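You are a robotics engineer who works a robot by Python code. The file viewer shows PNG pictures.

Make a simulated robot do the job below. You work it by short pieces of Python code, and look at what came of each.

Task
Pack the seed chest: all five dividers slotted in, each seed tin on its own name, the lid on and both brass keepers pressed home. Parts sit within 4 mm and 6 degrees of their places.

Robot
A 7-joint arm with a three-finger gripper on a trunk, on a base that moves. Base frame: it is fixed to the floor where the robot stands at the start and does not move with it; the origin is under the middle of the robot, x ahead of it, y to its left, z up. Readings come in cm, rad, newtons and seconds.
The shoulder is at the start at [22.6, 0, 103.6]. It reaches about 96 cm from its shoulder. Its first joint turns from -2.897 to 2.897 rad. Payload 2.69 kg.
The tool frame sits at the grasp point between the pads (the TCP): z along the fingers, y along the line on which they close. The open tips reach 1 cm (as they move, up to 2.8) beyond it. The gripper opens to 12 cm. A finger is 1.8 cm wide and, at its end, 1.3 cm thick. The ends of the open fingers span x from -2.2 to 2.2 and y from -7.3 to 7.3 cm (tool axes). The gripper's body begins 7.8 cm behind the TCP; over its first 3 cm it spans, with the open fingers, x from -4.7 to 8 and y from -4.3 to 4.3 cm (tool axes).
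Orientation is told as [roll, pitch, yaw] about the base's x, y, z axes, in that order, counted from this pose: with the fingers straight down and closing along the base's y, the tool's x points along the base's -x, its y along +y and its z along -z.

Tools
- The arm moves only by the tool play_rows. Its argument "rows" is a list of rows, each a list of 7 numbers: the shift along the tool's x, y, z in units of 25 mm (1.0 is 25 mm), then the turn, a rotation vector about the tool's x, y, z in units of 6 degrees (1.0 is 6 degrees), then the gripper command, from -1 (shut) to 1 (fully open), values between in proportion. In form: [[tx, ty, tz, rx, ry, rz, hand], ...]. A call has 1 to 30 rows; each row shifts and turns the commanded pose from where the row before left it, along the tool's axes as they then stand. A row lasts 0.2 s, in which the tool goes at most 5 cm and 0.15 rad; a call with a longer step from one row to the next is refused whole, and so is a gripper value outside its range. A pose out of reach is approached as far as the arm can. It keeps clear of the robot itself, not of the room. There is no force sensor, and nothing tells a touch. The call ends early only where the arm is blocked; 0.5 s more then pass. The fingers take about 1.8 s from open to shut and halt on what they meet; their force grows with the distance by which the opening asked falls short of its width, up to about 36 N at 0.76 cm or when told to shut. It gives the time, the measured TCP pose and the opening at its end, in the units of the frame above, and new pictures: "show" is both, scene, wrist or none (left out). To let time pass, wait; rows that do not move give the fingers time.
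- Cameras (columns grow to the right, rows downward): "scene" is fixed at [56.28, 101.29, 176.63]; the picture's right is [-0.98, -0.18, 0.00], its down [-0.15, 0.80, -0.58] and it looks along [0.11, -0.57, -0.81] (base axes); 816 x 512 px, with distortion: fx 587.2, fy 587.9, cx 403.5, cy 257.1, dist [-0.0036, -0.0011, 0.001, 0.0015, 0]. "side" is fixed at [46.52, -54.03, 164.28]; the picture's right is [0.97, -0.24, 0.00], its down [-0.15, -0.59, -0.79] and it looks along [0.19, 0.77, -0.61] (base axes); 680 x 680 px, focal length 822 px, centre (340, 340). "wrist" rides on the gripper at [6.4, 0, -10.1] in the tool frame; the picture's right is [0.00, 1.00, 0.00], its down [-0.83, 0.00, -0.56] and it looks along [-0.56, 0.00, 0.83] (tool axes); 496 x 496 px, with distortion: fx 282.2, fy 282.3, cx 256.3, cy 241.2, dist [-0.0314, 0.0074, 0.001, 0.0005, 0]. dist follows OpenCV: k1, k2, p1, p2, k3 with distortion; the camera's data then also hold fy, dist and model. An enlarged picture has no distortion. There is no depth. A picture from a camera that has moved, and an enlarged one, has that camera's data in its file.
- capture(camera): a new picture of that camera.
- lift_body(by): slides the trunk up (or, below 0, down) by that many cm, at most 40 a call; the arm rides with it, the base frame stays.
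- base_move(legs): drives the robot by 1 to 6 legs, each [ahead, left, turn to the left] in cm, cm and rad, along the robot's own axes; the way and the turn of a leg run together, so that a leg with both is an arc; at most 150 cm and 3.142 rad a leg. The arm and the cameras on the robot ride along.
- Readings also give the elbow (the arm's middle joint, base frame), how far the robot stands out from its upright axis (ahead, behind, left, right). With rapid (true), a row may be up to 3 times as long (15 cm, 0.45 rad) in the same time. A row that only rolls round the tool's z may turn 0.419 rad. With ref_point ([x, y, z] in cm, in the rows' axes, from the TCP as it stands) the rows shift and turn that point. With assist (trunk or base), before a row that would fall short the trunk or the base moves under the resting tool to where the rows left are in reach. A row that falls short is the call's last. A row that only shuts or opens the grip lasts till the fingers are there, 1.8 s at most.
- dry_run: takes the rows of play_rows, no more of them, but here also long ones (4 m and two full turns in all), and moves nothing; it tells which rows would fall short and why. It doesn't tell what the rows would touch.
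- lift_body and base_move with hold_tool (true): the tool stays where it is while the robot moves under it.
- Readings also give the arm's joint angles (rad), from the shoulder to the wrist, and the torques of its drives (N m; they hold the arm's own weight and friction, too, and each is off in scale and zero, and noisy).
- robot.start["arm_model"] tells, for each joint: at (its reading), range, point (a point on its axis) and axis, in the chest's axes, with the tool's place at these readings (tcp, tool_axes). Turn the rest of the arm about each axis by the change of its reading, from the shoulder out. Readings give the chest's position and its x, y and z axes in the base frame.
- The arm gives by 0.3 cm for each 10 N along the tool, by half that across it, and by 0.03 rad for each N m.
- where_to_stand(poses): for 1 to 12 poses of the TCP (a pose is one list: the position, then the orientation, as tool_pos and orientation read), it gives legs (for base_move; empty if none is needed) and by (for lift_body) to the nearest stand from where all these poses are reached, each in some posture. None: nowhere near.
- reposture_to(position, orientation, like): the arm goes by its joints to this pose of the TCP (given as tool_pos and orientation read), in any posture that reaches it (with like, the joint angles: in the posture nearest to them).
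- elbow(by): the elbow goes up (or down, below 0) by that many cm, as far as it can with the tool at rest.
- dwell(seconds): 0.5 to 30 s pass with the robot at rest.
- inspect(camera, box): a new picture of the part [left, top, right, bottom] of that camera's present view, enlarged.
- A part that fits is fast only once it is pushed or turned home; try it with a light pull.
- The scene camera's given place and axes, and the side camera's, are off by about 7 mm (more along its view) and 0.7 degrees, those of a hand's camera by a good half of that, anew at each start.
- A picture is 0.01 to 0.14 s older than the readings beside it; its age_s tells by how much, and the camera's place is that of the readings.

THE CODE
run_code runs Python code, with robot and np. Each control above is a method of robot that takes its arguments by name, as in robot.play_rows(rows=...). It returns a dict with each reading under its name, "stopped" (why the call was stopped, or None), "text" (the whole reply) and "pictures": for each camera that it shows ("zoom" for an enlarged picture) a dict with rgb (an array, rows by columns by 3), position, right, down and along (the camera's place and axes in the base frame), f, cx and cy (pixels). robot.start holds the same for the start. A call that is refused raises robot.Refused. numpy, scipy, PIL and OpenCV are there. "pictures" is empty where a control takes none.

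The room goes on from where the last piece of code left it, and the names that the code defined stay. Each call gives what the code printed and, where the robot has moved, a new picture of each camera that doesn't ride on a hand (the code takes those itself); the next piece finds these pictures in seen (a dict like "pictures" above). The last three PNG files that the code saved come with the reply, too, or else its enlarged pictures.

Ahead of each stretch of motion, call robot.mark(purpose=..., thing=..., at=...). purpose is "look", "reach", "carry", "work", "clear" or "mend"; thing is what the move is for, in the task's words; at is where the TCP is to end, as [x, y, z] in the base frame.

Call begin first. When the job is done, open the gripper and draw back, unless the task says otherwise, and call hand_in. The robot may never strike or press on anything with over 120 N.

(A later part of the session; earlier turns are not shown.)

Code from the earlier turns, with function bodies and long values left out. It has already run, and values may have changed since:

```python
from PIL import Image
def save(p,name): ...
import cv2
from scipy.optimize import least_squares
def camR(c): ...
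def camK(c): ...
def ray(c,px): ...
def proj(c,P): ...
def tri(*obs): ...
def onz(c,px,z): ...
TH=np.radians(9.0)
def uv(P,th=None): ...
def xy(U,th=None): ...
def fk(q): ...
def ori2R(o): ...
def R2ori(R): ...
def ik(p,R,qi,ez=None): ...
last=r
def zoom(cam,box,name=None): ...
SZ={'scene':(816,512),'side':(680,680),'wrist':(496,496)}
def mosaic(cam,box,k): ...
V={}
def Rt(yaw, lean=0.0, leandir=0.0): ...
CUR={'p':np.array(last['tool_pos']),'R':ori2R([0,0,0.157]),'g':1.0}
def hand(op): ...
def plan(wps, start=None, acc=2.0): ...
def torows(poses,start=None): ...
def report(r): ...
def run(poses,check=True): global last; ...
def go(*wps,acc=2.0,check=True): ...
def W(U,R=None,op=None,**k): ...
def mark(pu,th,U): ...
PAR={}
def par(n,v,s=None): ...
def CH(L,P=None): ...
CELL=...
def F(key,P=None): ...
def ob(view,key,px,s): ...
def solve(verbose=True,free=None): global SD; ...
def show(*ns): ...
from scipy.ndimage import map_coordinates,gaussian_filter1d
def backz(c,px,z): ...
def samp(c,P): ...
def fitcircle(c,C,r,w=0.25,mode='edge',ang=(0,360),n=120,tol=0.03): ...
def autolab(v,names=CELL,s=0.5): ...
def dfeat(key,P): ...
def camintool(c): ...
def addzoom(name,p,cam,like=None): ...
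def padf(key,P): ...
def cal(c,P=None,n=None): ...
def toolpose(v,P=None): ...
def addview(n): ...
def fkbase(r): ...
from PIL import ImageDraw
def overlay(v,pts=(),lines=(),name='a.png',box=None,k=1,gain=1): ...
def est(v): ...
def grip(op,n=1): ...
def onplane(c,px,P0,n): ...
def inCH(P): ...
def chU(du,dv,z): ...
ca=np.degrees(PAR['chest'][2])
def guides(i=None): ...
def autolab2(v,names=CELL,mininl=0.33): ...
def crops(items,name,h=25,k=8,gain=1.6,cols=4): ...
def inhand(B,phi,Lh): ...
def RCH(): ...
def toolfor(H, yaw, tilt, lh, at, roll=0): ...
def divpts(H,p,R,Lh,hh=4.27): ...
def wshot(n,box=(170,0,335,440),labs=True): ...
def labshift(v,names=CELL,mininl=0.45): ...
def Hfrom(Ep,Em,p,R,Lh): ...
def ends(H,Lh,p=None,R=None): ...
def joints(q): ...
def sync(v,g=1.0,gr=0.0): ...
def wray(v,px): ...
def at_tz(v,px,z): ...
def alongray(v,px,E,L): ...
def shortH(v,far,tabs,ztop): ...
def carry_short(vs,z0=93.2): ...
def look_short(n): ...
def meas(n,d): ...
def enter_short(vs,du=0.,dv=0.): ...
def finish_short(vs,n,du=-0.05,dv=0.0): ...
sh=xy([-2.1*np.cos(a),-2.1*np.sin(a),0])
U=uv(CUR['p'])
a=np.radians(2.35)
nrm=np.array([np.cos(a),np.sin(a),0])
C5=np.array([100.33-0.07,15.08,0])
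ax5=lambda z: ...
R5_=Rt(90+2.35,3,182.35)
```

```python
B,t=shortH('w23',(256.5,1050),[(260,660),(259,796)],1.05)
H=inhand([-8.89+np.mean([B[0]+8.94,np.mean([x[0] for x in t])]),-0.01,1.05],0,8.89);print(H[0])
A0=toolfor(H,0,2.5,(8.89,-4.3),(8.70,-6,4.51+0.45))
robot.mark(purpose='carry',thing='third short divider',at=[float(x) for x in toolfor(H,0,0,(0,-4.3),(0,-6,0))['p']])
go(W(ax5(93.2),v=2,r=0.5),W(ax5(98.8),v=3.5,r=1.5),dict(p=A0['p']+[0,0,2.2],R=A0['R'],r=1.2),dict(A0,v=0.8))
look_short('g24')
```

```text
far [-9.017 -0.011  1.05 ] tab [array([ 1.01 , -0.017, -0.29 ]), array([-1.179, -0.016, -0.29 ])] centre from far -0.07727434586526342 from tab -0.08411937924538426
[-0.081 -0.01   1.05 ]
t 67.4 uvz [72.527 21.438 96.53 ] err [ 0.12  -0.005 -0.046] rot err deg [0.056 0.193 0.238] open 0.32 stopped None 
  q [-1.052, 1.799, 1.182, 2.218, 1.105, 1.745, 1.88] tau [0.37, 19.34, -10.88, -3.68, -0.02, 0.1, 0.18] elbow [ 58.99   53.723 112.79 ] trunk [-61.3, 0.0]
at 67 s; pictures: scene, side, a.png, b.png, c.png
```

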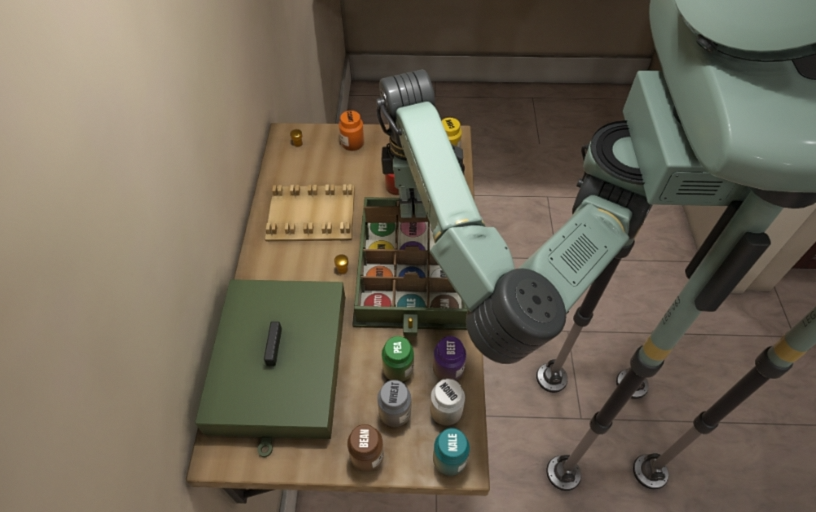

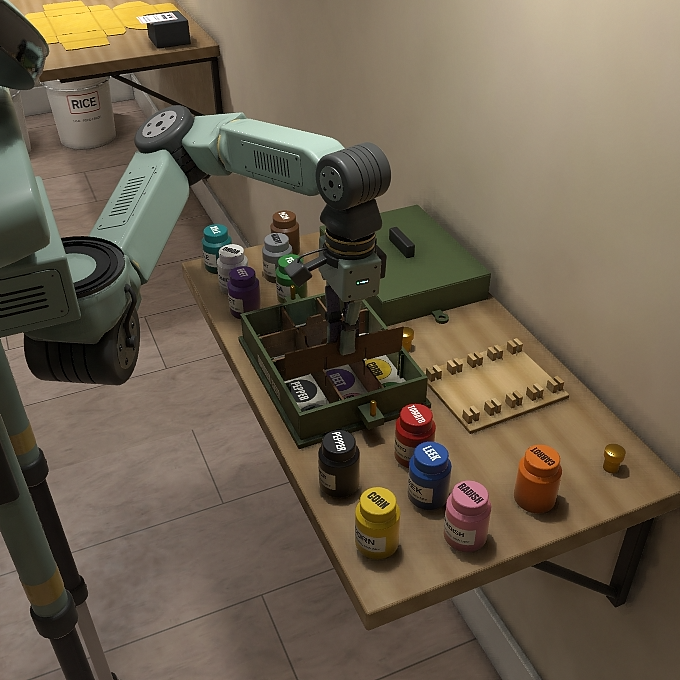

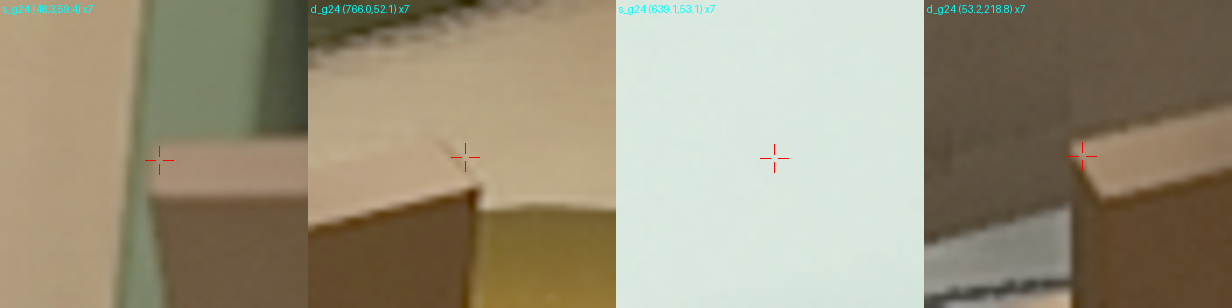

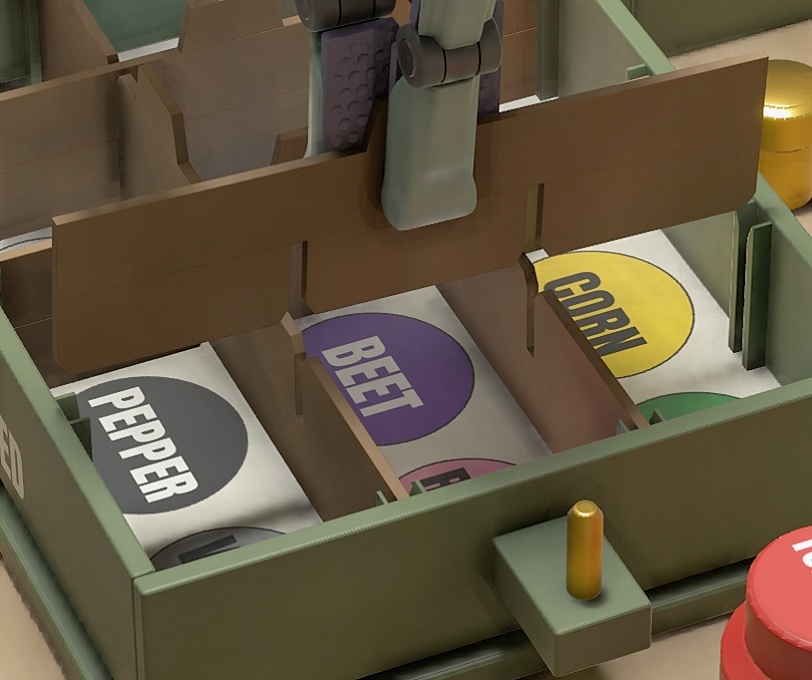

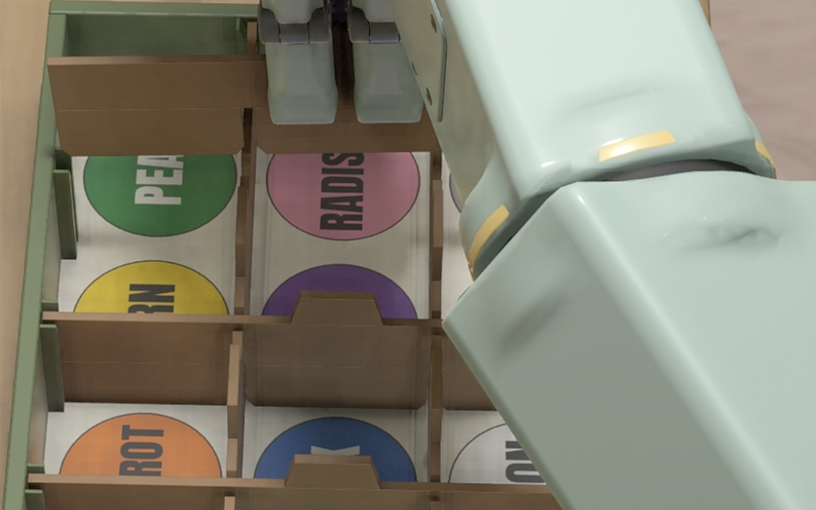

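```python
enter_short(-6,-0.02,0.02);look_short('g25')
```

```text
t 69.3 uvz [72.486 21.566 94.74 ] err [ 0.092  0.103 -0.05 ] rot err deg [ 0.    -0.172 -0.218] open 0.32 stopped None 
  q [-1.07, 1.777, 1.204, 2.276, 1.175, 1.709, 1.869] tau [0.65, 18.51, -10.53, -3.88, 0.25, 0.02, 0.05] elbow [ 59.034  54.253 111.85 ] trunk [-61.3, 0.0]
at 69 s; pictures: scene, side, a.png, b.png, c.png
```

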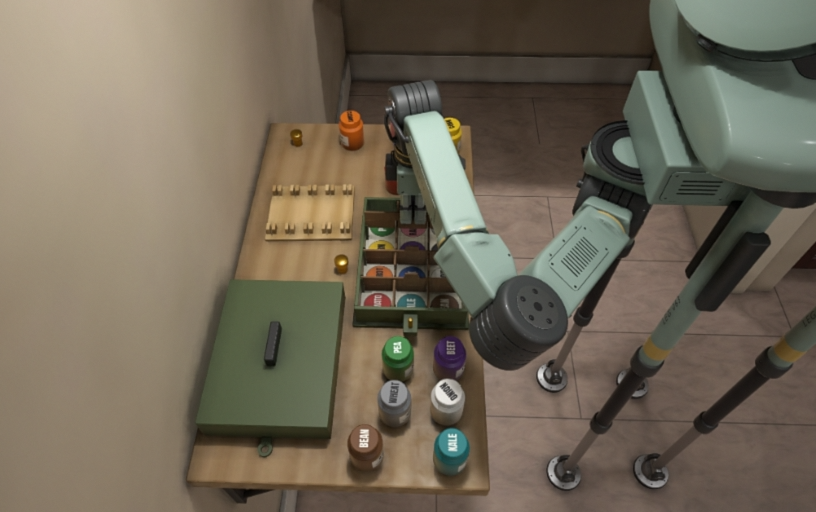

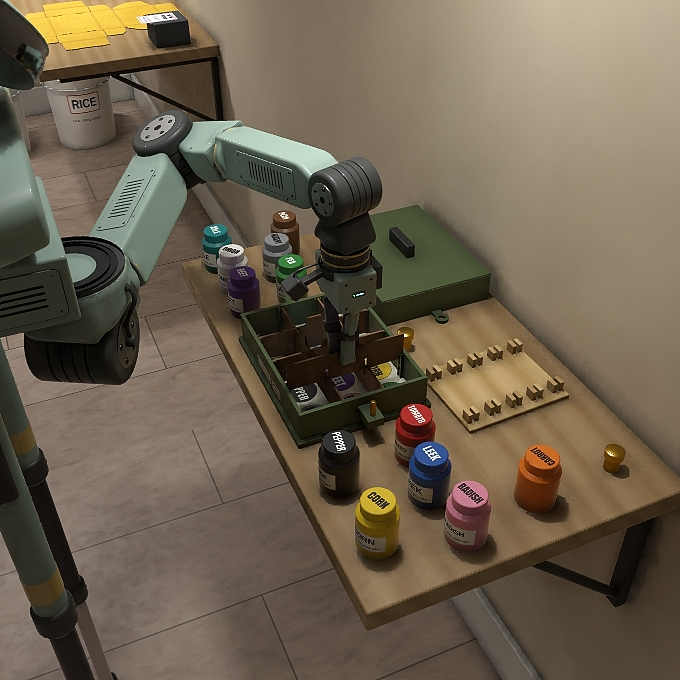

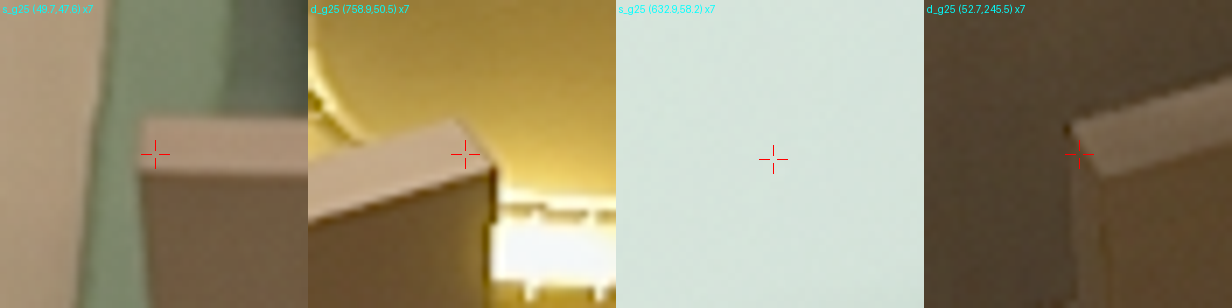

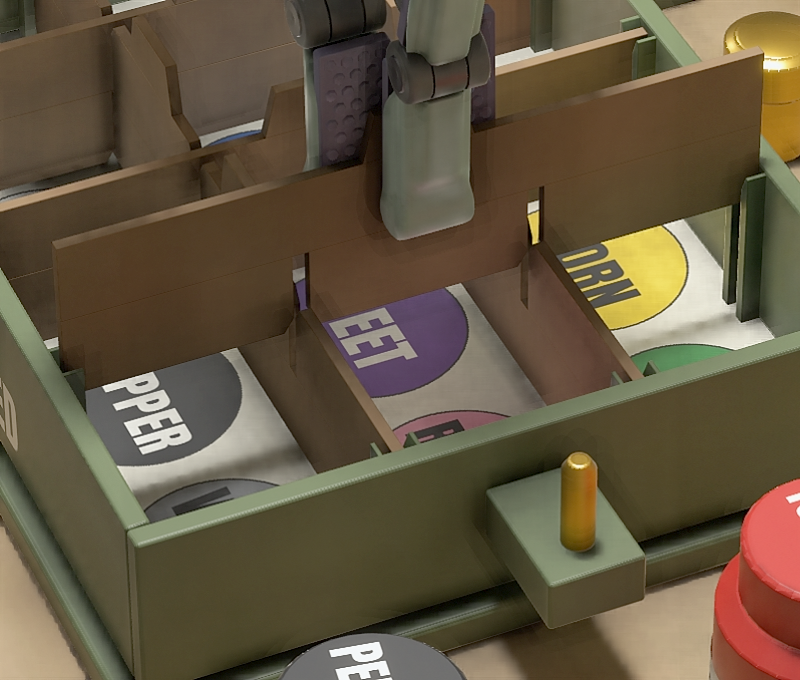

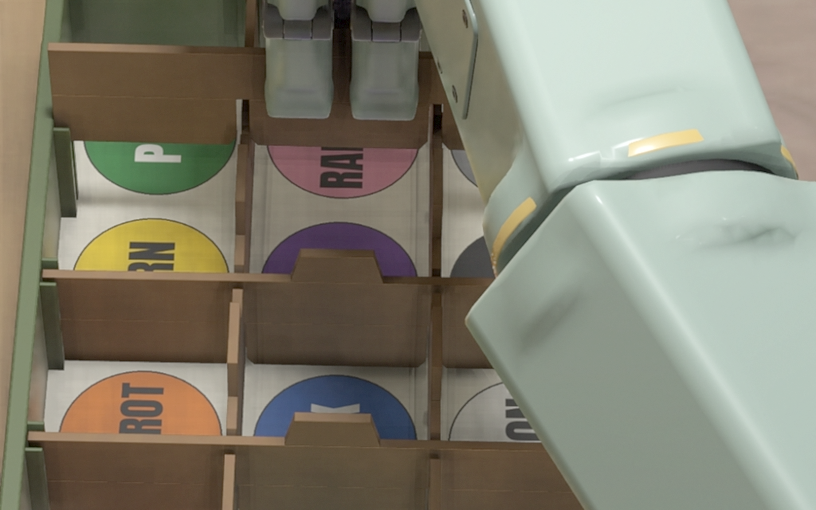

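```python
finish_short(-6,'g26',du=-0.03,dv=0.02)
def ortho(c,C,half=2.8,n=280):
    # top view as read from the robot: up = +u, right = -v
    g=(np.arange(n)+.5)/n*2*half-half;du=-g[:,None]+0*g[None,:];dv=-g[None,:]+0*g[:,None]
    return np.nan_to_num(samp(c,C+xy(np.stack([du,dv,0*du],-1)))).astype(np.uint8)
TV={'TOMATO':'d_all','PEPPER':'d_all','LEEK':'d_all','CORN':'d_all','RADISH':'d_all','CARROT':'d_all','PEA':'s_left','BEET':'s_left','WHEAT':'s_left','ONION':'s_left','BEAN':'s_left','KALE':'s_left'}
ims=[]
for k in CELL:
    im=Image.fromarray(ortho(cal(TV[k]),F(('cap',k))));d=ImageDraw.Draw(im)
    for r_ in(2.0,): d.ellipse([140-r_*50,140-r_*50,140+r_*50,140+r_*50],outline=(0,255,255))
    ims.append(np.array(im));print(k,PAR['t'+k],SD.get('t'+k))
save(np.vstack([np.hstack(ims[i*4:i*4+4]) for i in range(3)]),'c.png');print(PAR['zcap'])
```

```text
t 70.7 uvz [72.558 21.383 91.24 ] err [ 0.234 -0.08   0.06 ] rot err deg [ 0.114  0.115 -0.046] open 0.32 stopped None 
  q [-1.07, 1.737, 1.286, 2.314, 1.255, 1.665, 1.855] tau [0.13, 17.35, -8.77, -2.0, 0.25, -0.25, 0.11] elbow [ 59.006  54.652 110.65 ] trunk [-61.3, 0.0]
PEA [74.242 48.116] None
RADISH [75.503 -7.446] None
WHEAT [74.498 55.627] None
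CORN [65.331 -4.115] None
BEET [65.85  47.861] None
PEPPER [64.982  6.412] None
CARROT [86.474 -5.818] None
LEEK [74.481  0.032] None
ONION [66.283 55.147] None
TOMATO [75.973  6.916] None
KALE [65.836 62.888] None
BEAN [78.484 62.7  ] None
[92.383]
at 71 s; pictures: scene, side, a.png, b.png, c.png
```

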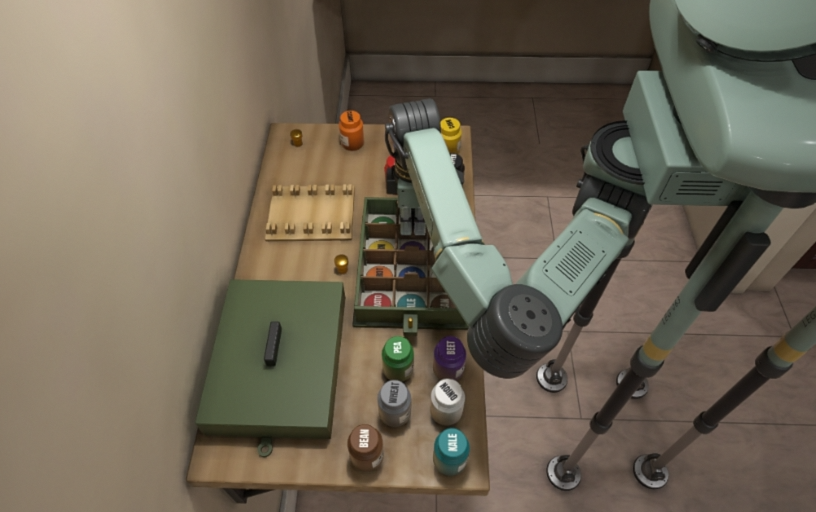

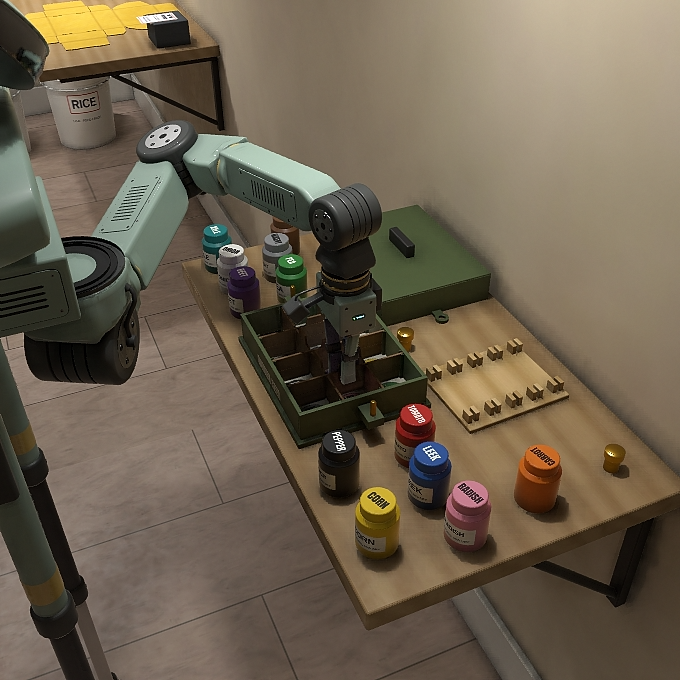

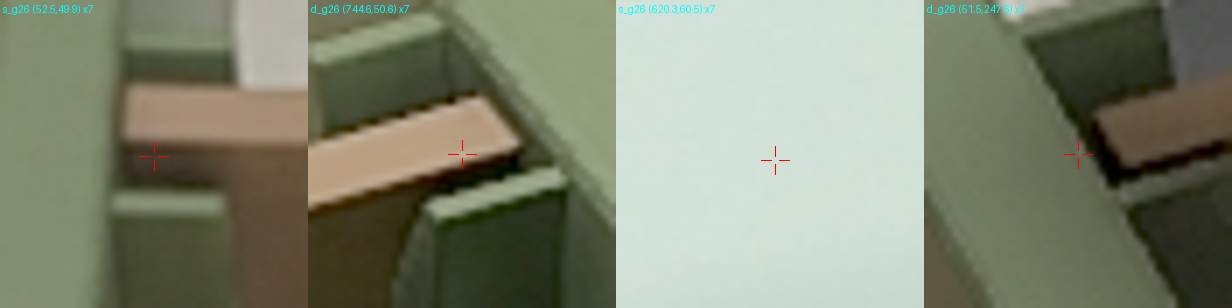

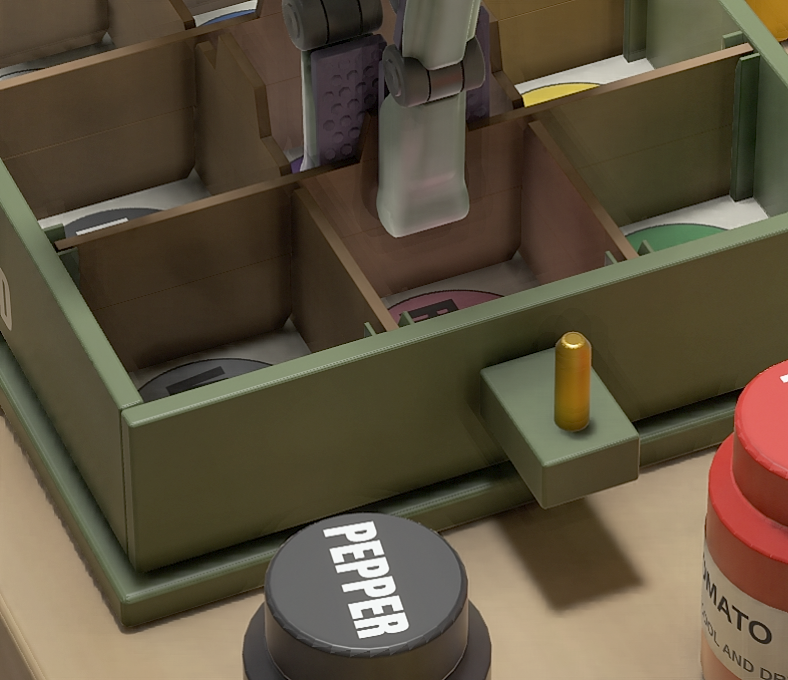

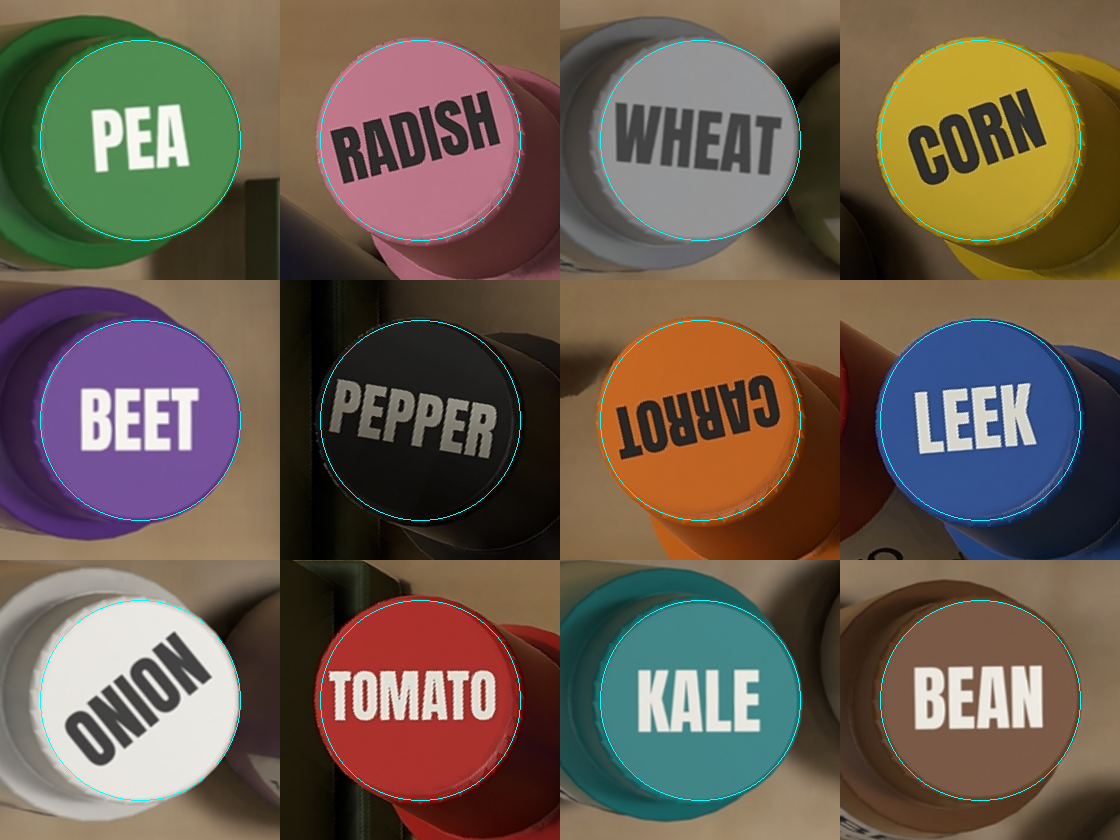

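```python
def textpose(c,C,rmax=1.88):
    n=400;half=2.5;im=ortho(c,C,half,n).astype(float);g=(np.arange(n)+.5)/n*2*half-half;rr=np.hypot(g[:,None],g[None,:])
    L=np.log(im.mean(2)+10);bg=np.median(L[(rr<1.6)&(rr>1.2)]);d=np.abs(L-bg);th=0.5*np.percentile(d[rr<1.2],92)
    m=((d>th)&(rr<rmax+0.12)).astype(np.uint8);m=cv2.morphologyEx(m,cv2.MORPH_OPEN,np.ones((3,3),np.uint8))
    nl,lab,st,ce=cv2.connectedComponentsWithStats(m);keep=[i for i in range(1,nl) if st[i,4]>500 and np.hypot(*(ce[i]-n/2))<n/2/half*1.62]
    pts=np.argwhere(np.isin(lab,keep))[:,::-1].astype(np.float32);(x,y),(w,h),ang=cv2.minAreaRect(pts)
    if w<h: w,h,ang=h,w,ang-90
    ang=(-ang+90)%180-90;s=2*half/n
    return C+xy([-((y+.5)*s-half),-((x+.5)*s-half),0]),ang,w*s,h*s
TA={}
VW={'TOMATO':['d_all','w1','w2'],'PEPPER':['d_all','w1','w2'],'LEEK':['d_all','w1'],'CORN':['d_all','w1'],'RADISH':['d_all','w1'],'CARROT':['d_all','w1','s_rack']}
for k in CELL:
    vs=VW.get(k,['s_left','d_chest']);o=[];an=[]
    for v in vs:
        c=cal(v);P,ang,w,h=textpose(c,F(('cap',k)));o.append((c,proj(c,P)[0]));an.append((round(ang,1),round(w,2),round(h,2)))
    P,e=tri(*o);print(k,uv(P),round(e,3),'old',PAR['t'+k],an);TA[k]=(uv(P),np.mean([a[0] for a in an]))
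def circ(C,r): 
    a=np.linspace(0,2*np.pi,61);return C+np.stack([r*np.cos(a),r*np.sin(a),0*a],1)
C=xy([*TA['CARROT'][0][:2],0])
overlay('d_all',[],[circ(C+[0,0,92.4],2.1),circ(C+[0,0,90.7],2.1),circ(C+[0,0,90.4],2.6),circ(C+[0,0,84.95],2.6)],name='a.png',box=(1040,740,1360,1150),k=2.5,gain=1.3)
overlay('s_rack',[],[circ(C+[0,0,92.4],2.1),circ(C+[0,0,90.7],2.1),circ(C+[0,0,90.4],2.6),circ(C+[0,0,84.95],2.6)],name='b.png',box=(570,20,770,300),k=3,gain=1.3)
```

```text
PEA [74.26  48.159 92.472] 0.016 old [74.242 48.116] [(3.9, 1.88, 1.25), (3.9, 1.87, 1.24)]
RADISH [75.491 -7.431 92.471] 0.017 old [75.503 -7.446] [(14.5, 3.23, 1.1), (14.4, 3.21, 1.08)]
WHEAT [74.49  55.737 92.462] 0.02 old [74.498 55.627] [(-5.2, 3.31, 1.16), (-5.2, 3.31, 1.16)]
CORN [65.315 -4.101 92.473] 0.014 old [65.331 -4.115] [(19.8, 2.59, 1.21), (19.8, 2.58, 1.19)]
BEET [65.864 47.904 92.465] 0.004 old [65.85  47.861] [(0.0, 2.34, 1.24), (0.4, 2.35, 1.23)]
PEPPER [65.164  6.431 92.176] 0.339 old [64.982  6.412] [(-9.7, 3.27, 1.07), (-9.7, 3.27, 1.08), (-21.2, 3.75, 2.9)]
CARROT [86.469 -5.836 92.484] 0.024 old [86.474 -5.818] [(12.6, 3.29, 1.04), (12.4, 3.27, 1.01), (12.5, 3.26, 1.02)]
LEEK [74.448  0.035 92.479] 0.013 old [74.481  0.032] [(4.7, 2.34, 1.23), (4.9, 2.35, 1.26)]
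ONION [66.261 55.258 92.458] 0.006 old [66.283 55.147] [(39.3, 2.93, 1.19), (39.3, 2.92, 1.19)]
TOMATO [75.535  6.622 92.984] 0.23 old [75.973  6.916] [(0.0, 3.33, 0.99), (0.0, 3.33, 1.01), (8.8, 3.69, 2.81)]
KALE [65.815 62.933 92.452] 0.013 old [65.836 62.888] [(0.0, 2.42, 1.24), (0.3, 2.44, 1.24)]
BEAN [78.498 62.763 92.462] 0.031 old [78.484 62.7  ] [(0.7, 2.56, 1.24), (1.0, 2.58, 1.25)]
at 71 s; pictures: a.png, b.png
```

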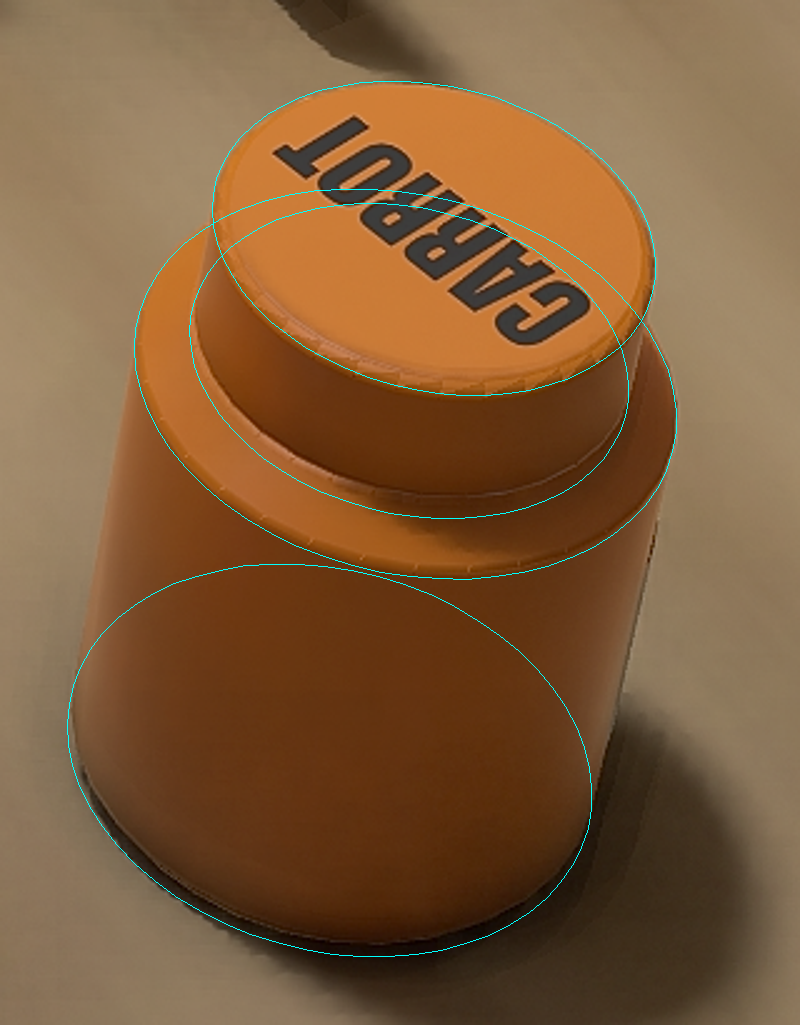

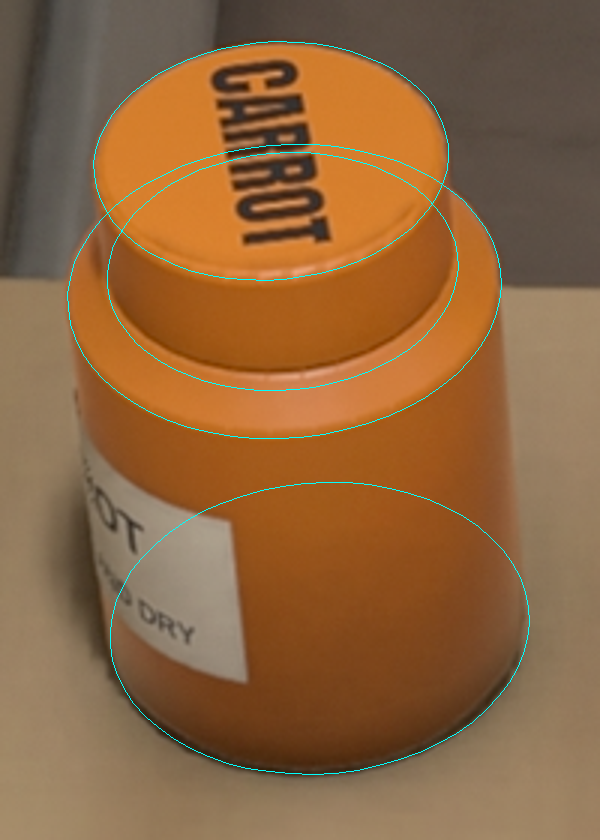

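```python
for k in('TOMATO','PEPPER'):
    o=[];an=[]
    for v in('d_all','w1'):
        c=cal(v);P,ang,w,h=textpose(c,F(('cap',k)));o.append((c,proj(c,P)[0]));an.append(ang)
    P,e=tri(*o);TA[k]=(uv(P),np.mean(an));print(k,TA[k],e)
TA['CARROT']=(TA['CARROT'][0],TA['CARROT'][1]-180)
def quant(poses):
    g=[p[2] for p in poses];prev=CUR['g'];out=[]
    for i,x in enumerate(g):
        j=i
        while j+1<len(g) and (g[j+1]-g[j])*(x-prev)>1e-9: j+=1
        if abs(x-prev)>=0.06-1e-9: prev=g[j] if abs(g[j]-x)<0.06 else x
        out.append((poses[i][0],poses[i][1],prev))
    return out
def go(*wps,acc=2.0,check=True,pre=None):
    if pre is None: return run(quant(plan(list(wps),acc=acc)),check)
    st=dict(CUR,g=hand(pre));return run(quant([(CUR['p'].copy(),CUR['R'].copy(),hand(pre))]+plan(list(wps),start=st,acc=acc)),check)
ZG=93.95;BIAS=np.array([0.06,-0.03,0])
def pick(k,yaw,rel,zc=97.6,rise=None):
    U=uv(CUR['p']);T=np.array([*TA[k][0][:2],0])-BIAS
    mark('clear','placed part',[U[0],U[1],zc]);grip(rel)
    mark('reach',k+' tin',T+[0,0,ZG])
    mid=np.array([U[0],U[1],zc])+(T+[0,0,zc]-[U[0],U[1],zc])*0.6
    go(W((U[0],U[1],zc),v=3,r=0.8),W(T+[0,0,zc],Rt(yaw),op=5.8,r=1.2),W(T+[0,0,ZG],v=1.3))
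    grip(3.6)
    return tin_in_hand(k)
NS=[0]
def tin_in_hand(k):
    NS[0]+=1;n='wt%d'%NS[0];V[n]=mosaic('wrist',[175,140,340,305],3);addview(n);p,R=toolpose(n);c=cal(n)
    C=np.array([p[0],p[1],92.47]);P,ang,w,h=textpose(c,C,rmax=1.7);t=R.T@(P-p)
    print(k,'text in tool',t,'ang',round(ang,1),'size',round(w,2),round(h,2),'| table pos vs tool',R.T@(xy(TA[k][0])-p),'exp ang',round(TA[k][1],1))
    overlay(n,[P],[circ(P-[0,0,.07],2.1)],name='a.png');return t
t=pick('CARROT',0,2.2,zc=96.8)
V['d_g27']=mosaic('side',[250,280,415,440],5);overlay('d_g27',[CH([s*8.89,vv,4.32]) for s in(1,-1) for vv in(-6,0,6)]+[CH([s*1.05,vv,5.66]) for s in(1,-1) for vv in(-6,0,6)],[],name='b.png',gain=1.5)
zoom('side',[490,410,603,523],'c.png')
```

```text
TOMATO (array([75.992,  6.962, 92.491]), np.float64(0.0)) 0.009393417789869954
PEPPER (array([64.96 ,  6.435, 92.488]), np.float64(-9.711509227752686)) 0.006720700484351648
t 71.5 uvz [72.492 21.474 91.16 ] err [ 0.167  0.012 -0.02 ] rot err deg [0.115 0.    0.011] open 2.2 stopped None 
  q [-1.07, 1.737, 1.288, 2.316, 1.257, 1.663, 1.855] tau [-0.14, 18.48, -10.91, -2.78, 0.12, 0.06, 0.12] elbow [ 59.006  54.652 110.65 ] trunk [-61.3, 0.0]
t 74.8 uvz [86.382 -5.825 93.98 ] err [-0.026 -0.019  0.03 ] rot err deg [ 0.172 -0.115 -0.176] open 5.77 stopped None 
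  q [-0.173, 1.847, 1.52, 1.464, 1.304, 1.651, 1.834] tau [-0.06, 28.22, -12.85, -2.4, 0.11, -0.07, 0.12] elbow [ 74.117  27.707 113.62 ] trunk [-61.3, 0.0]
t 75.9 uvz [86.374 -5.813 93.98 ] err [-0.035 -0.008  0.03 ] rot err deg [ 0.172 -0.115 -0.176] open 4.14 stopped None 
  q [-0.173, 1.847, 1.52, 1.466, 1.304, 1.651, 1.834] tau [0.56, 28.31, -12.45, -2.23, 0.13, 0.02, 0.1] elbow [ 74.117  27.707 113.62 ] trunk [-61.3, 0.0]
CARROT text in tool [ 0.565 -0.167  1.502] ang 12.5 size 3.3 2.47 | table pos vs tool [-0.053  0.029  1.489] exp ang -167.5
at 76 s; pictures: scene, side, a.png, b.png, c.png
```

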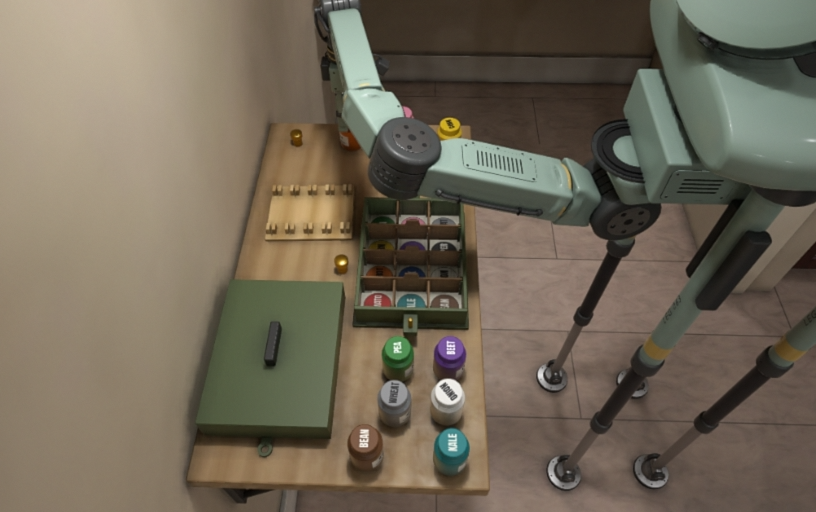

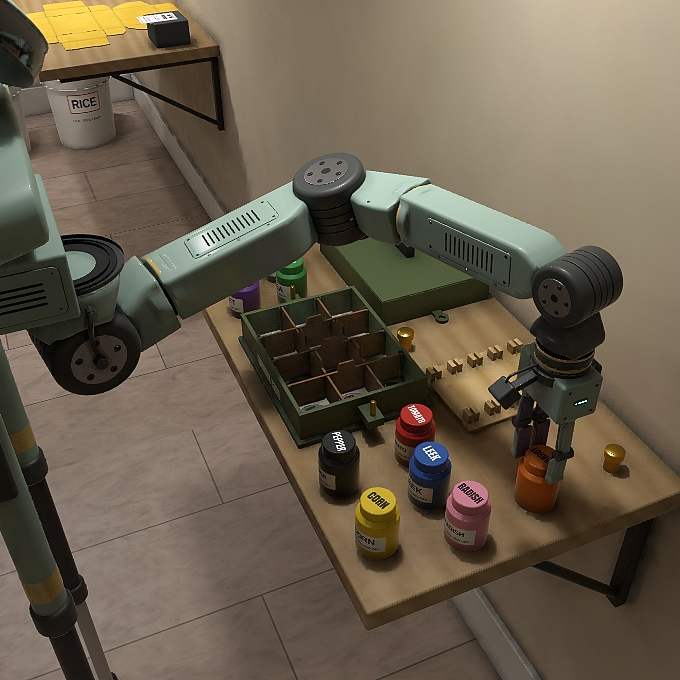

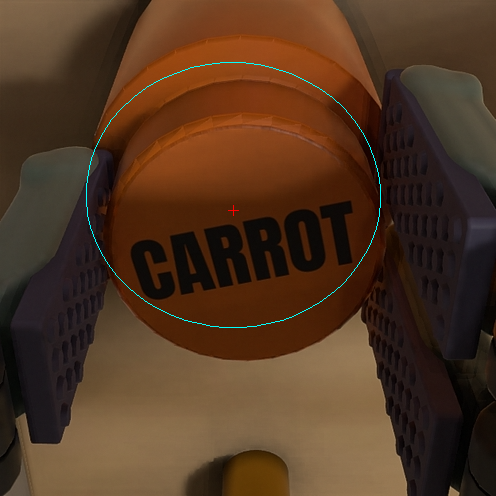

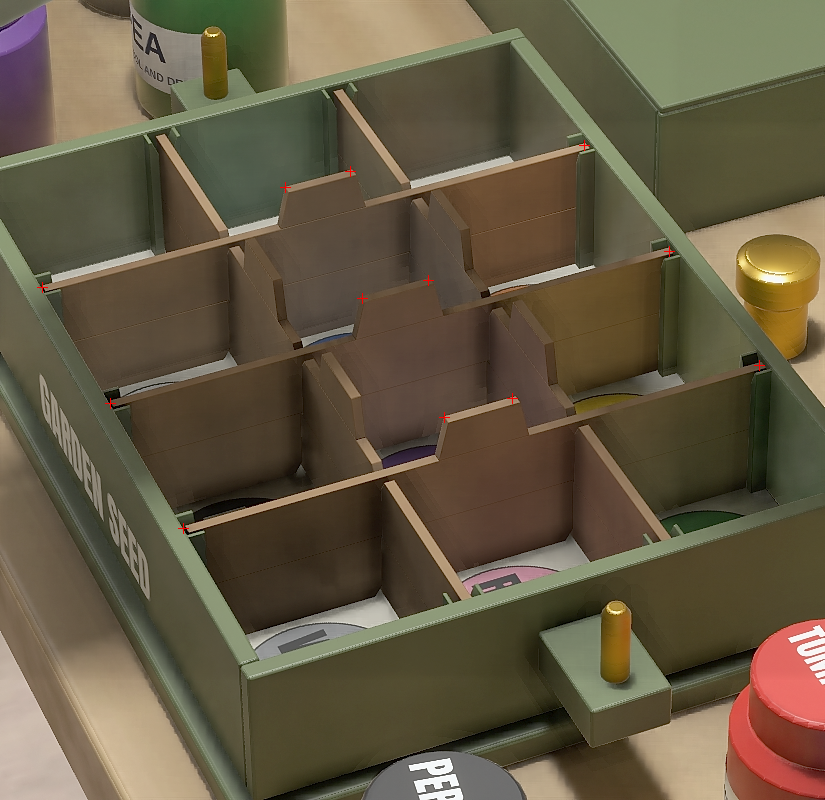

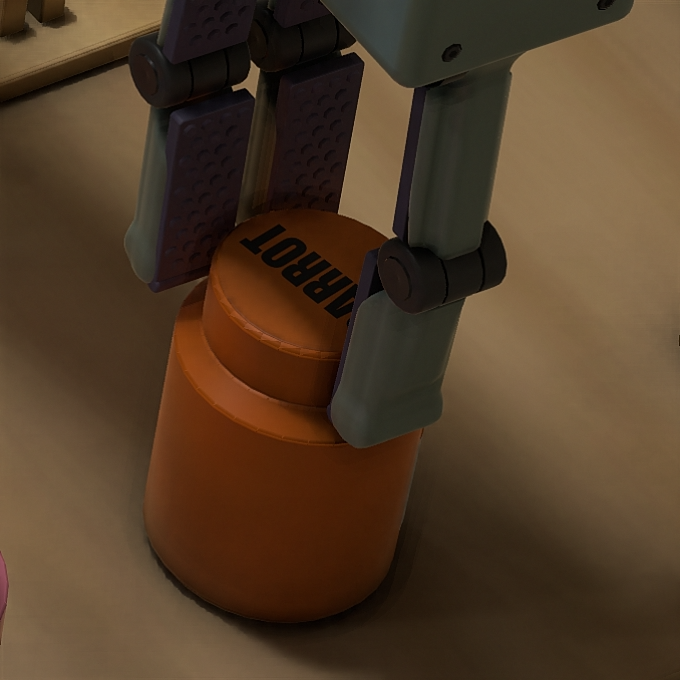

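```python
def capfit(n,ztop=92.47):
    p,R=toolpose(n);c=cal(n);zt=p[2]-ztop+0.07
    a=np.radians(np.linspace(140,220,41));rr=np.linspace(1.75,2.55,161)
    L=np.stack([np.cos(a)[:,None]*rr,np.sin(a)[:,None]*rr,zt+0*a[:,None]*rr],-1);I=np.log(np.nan_to_num(samp(c,p+L@R.T))+12)
    s=np.linalg.norm(gaussian_filter1d(I,3,axis=1,order=1),axis=2);Q=L[np.arange(len(a)),s.argmax(1)][:,:2]
    o=least_squares(lambda x:np.r_[np.linalg.norm(Q-x,axis=1)-2.08,0.3*(x[1]+.02)],[0,0],loss='cauchy',f_scale=.02)
    return np.array([*o.x,zt-0.07]),(np.abs(o.fun[:-1])<.04).mean()
def tin_in_hand(k,new=True):
    if new: NS[0]+=1
    n='wt%d'%NS[0]
    if new: V[n]=mosaic('wrist',[175,140,340,305],3);addview(n)
    p,R=toolpose(n);t,q=capfit(n);print(k,'cap in tool',t,'inliers',round(q,2),'| table pos vs tool',R.T@(xy(TA[k][0])-p))
    overlay(n,[p+R@t],[circ(p+R@t-[0,0,.07],2.08)],name='a.png',gain=1.5);return t,q
t,q=tin_in_hand('CARROT',False)
def cellU(k):
    i,j=CELL[k];return chU(6*i+{1:0.09,0:0.05,-1:-0.03}[i],6*j+(0.04*np.sign(j) if abs(j)>1 else -0.02),0)
def yawof(R): return np.degrees(R2ori(R)[2]-TH)
def carry_tin(k,t,yaw0,zend,zc=103.5):
    U=uv(CUR['p']);yaw=yaw0-TA[k][1]+ca;R=Rt(yaw);T=cellU(k)-uv(R@[t[0],t[1],0])-BIAS;T[2]=0
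    zf=PAR['zf'][0]+7.5+t[2];mark('carry',k+' tin',T+[0,0,zf])
    w=[W((U[0],U[1],96.5),v=2.5,r=0),W((U[0],U[1],zc),v=3.8,r=1.2)]
    if abs(yaw-yaw0)>120: w.append(W((np.array([U[0],U[1],0])+T)/2+[0,0,zc],Rt((yaw+yaw0)/2),r=0))
    w+=[W(T+[0,0,zc],R,r=1.0),W(T+[0,0,zf+6.0],v=1.5,r=0)]
    if zend<6.0: w.append(W(T+[0,0,zf+zend],v=1.0))
    ps=quant(plan(w));print('rows',len(ps));run(ps);return T+[0,0,zf]
assert q>0.7 and abs(t[0])<0.3
ps=plan([W((86.4,-5.8,96.5),v=2.5,r=0),W((86.4,-5.8,103.5),v=3.8,r=1.2),W((82,12,103.5),Rt(84),r=0),W((78.4,30.4,103.5),Rt(168),r=1.0),W((78.4,30.4,100.9),v=1.5)]);print(len(ps))
```

```text
CARROT cap in tool [-0.089 -0.013  1.503] inliers 1.0 | table pos vs tool [-0.053  0.029  1.489]
28
at 76 s; pictures: a.png
```

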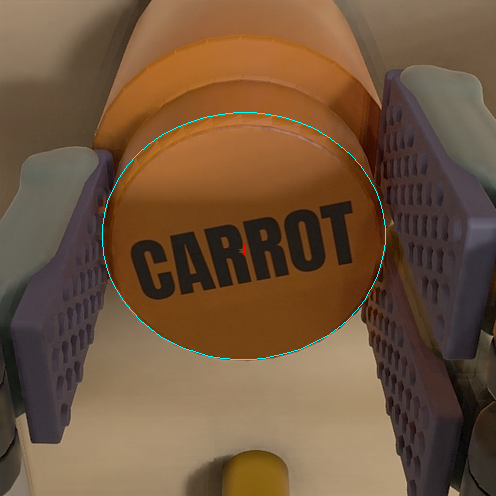

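```python
TF=carry_tin('CARROT',t,0,6.0)
def tinview(n,C,names=('b.png','c.png')):
    # C: expected centre of the tin's top
    for cam,pre,nm in(('side','d_',names[0]),('scene','s_',names[1])):
        q=proj(cal(dict(robot.start['pictures'][cam],cam=cam)),C-[0,0,3])[0];W_,H_=SZ[cam]
        addzoom(pre+n,zoom(cam,[q[0]-W_/12,q[1]-H_/12,q[0]+W_/12,q[1]+H_/12]),cam)
        overlay(pre+n,[C],[circ(C-[0,0,.07],2.1),circ(C-[0,0,2.0],2.6),circ(C-[0,0,7.45],2.6)],name=nm,gain=1.3)
tinview('t1',xy(cellU('CARROT')+[0,0,PAR['zf'][0]+13.5]))
```

```text
rows 28
t 81.8 uvz [ 78.58   30.442 100.62 ] err [ 0.064  0.009 -0.263] rot err deg [-0.15   0.385 -0.314] open 4.14 stopped None 
  q [-1.225, 1.93, 1.223, 1.997, 1.089, 1.717, -0.653] tau [0.58, 20.64, -11.61, -3.92, 0.13, -0.04, 0.14] elbow [ 53.612  55.689 117.66 ] trunk [-61.3, 0.0]
at 82 s; pictures: scene, side, b.png, c.png
```

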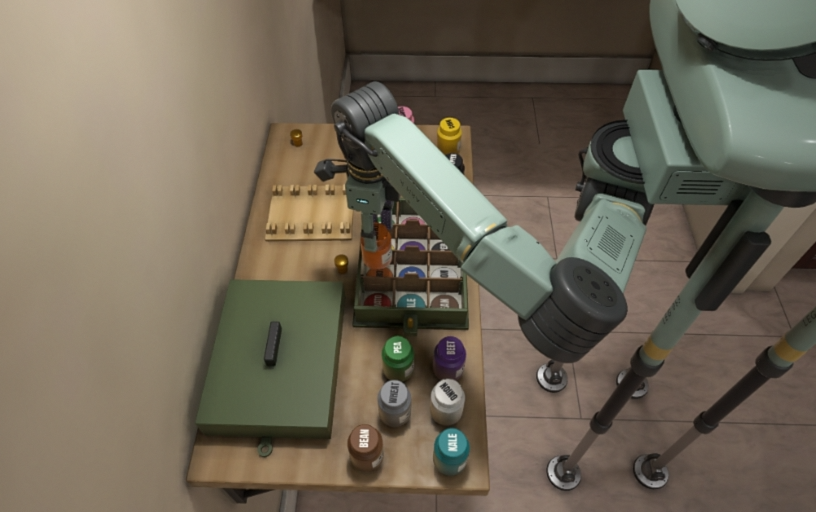

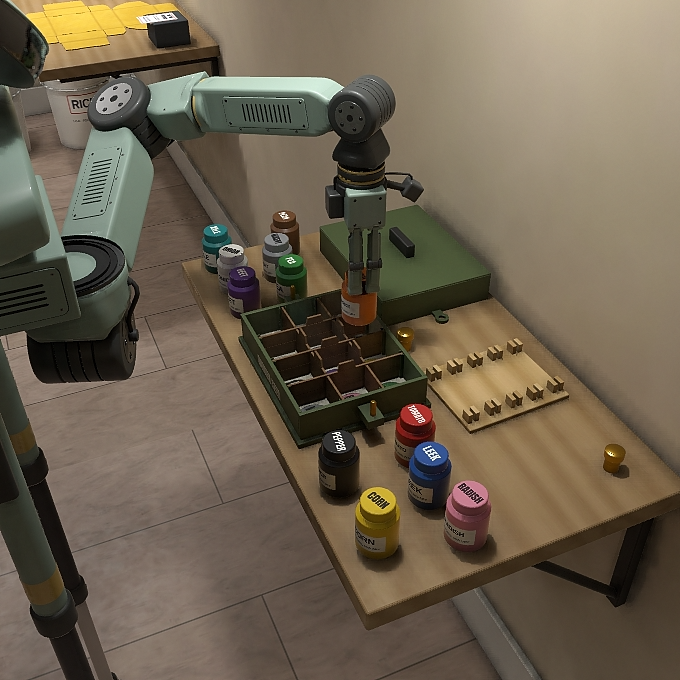

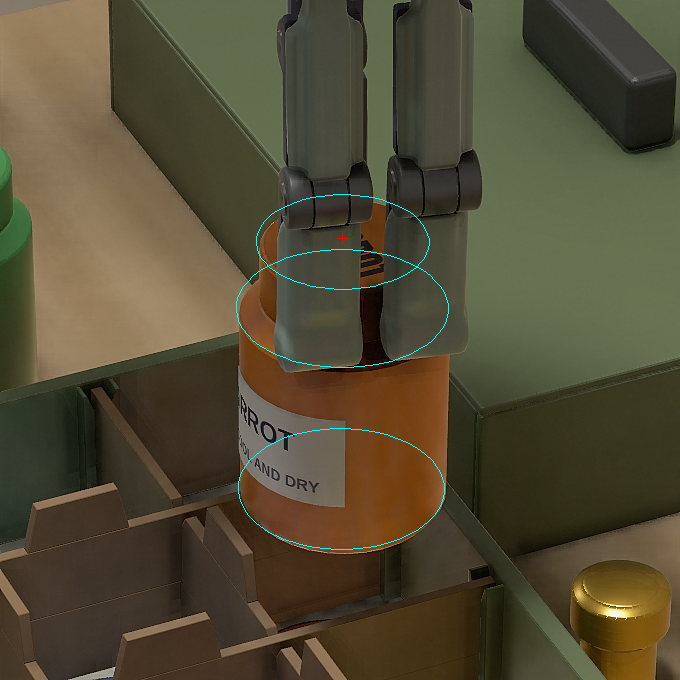

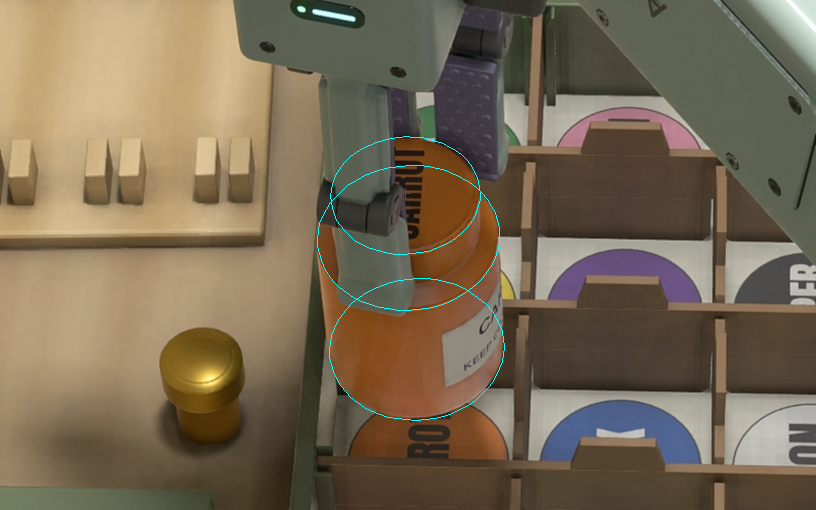

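```python
def zerr(): return last['tool_pos'][2]-CUR['p'][2]
def lower_tin(TF,first=False):
    if first: go(W(TF+[0,0,3.0],v=1.1),acc=1.5)
    assert zerr()<0.4,'caught'
    go(W(TF+[0,0,0.0],v=1.2),acc=1.5)
    assert zerr()<0.4,'high'
lower_tin(TF,True)
tinview('t2',xy(cellU('CARROT')+[0,0,PAR['zf'][0]+7.5]))
```

```text
t 83.2 uvz [78.718 30.228 97.87 ] err [ 0.202 -0.206 -0.013] rot err deg [-0.174  0.273 -0.314] open 4.14 stopped None 
  q [-1.227, 1.901, 1.271, 2.039, 1.136, 1.676, -0.665] tau [-0.3, 19.4, -12.03, -3.98, 0.18, -0.06, 0.15] elbow [ 53.919  56.096 116.5  ] trunk [-61.3, 0.0]
t 84.5 uvz [78.554 30.406 94.99 ] err [ 0.038 -0.028  0.107] rot err deg [-0.267  0.117 -0.257] open 4.14 stopped None 
  q [-1.232, 1.866, 1.325, 2.08, 1.189, 1.63, -0.677] tau [-0.07, 19.49, -10.55, -2.83, 0.12, 0.27, 0.1] elbow [ 53.553  56.599 114.81 ] trunk [-61.3, 0.0]
at 85 s; pictures: scene, side, b.png, c.png
```

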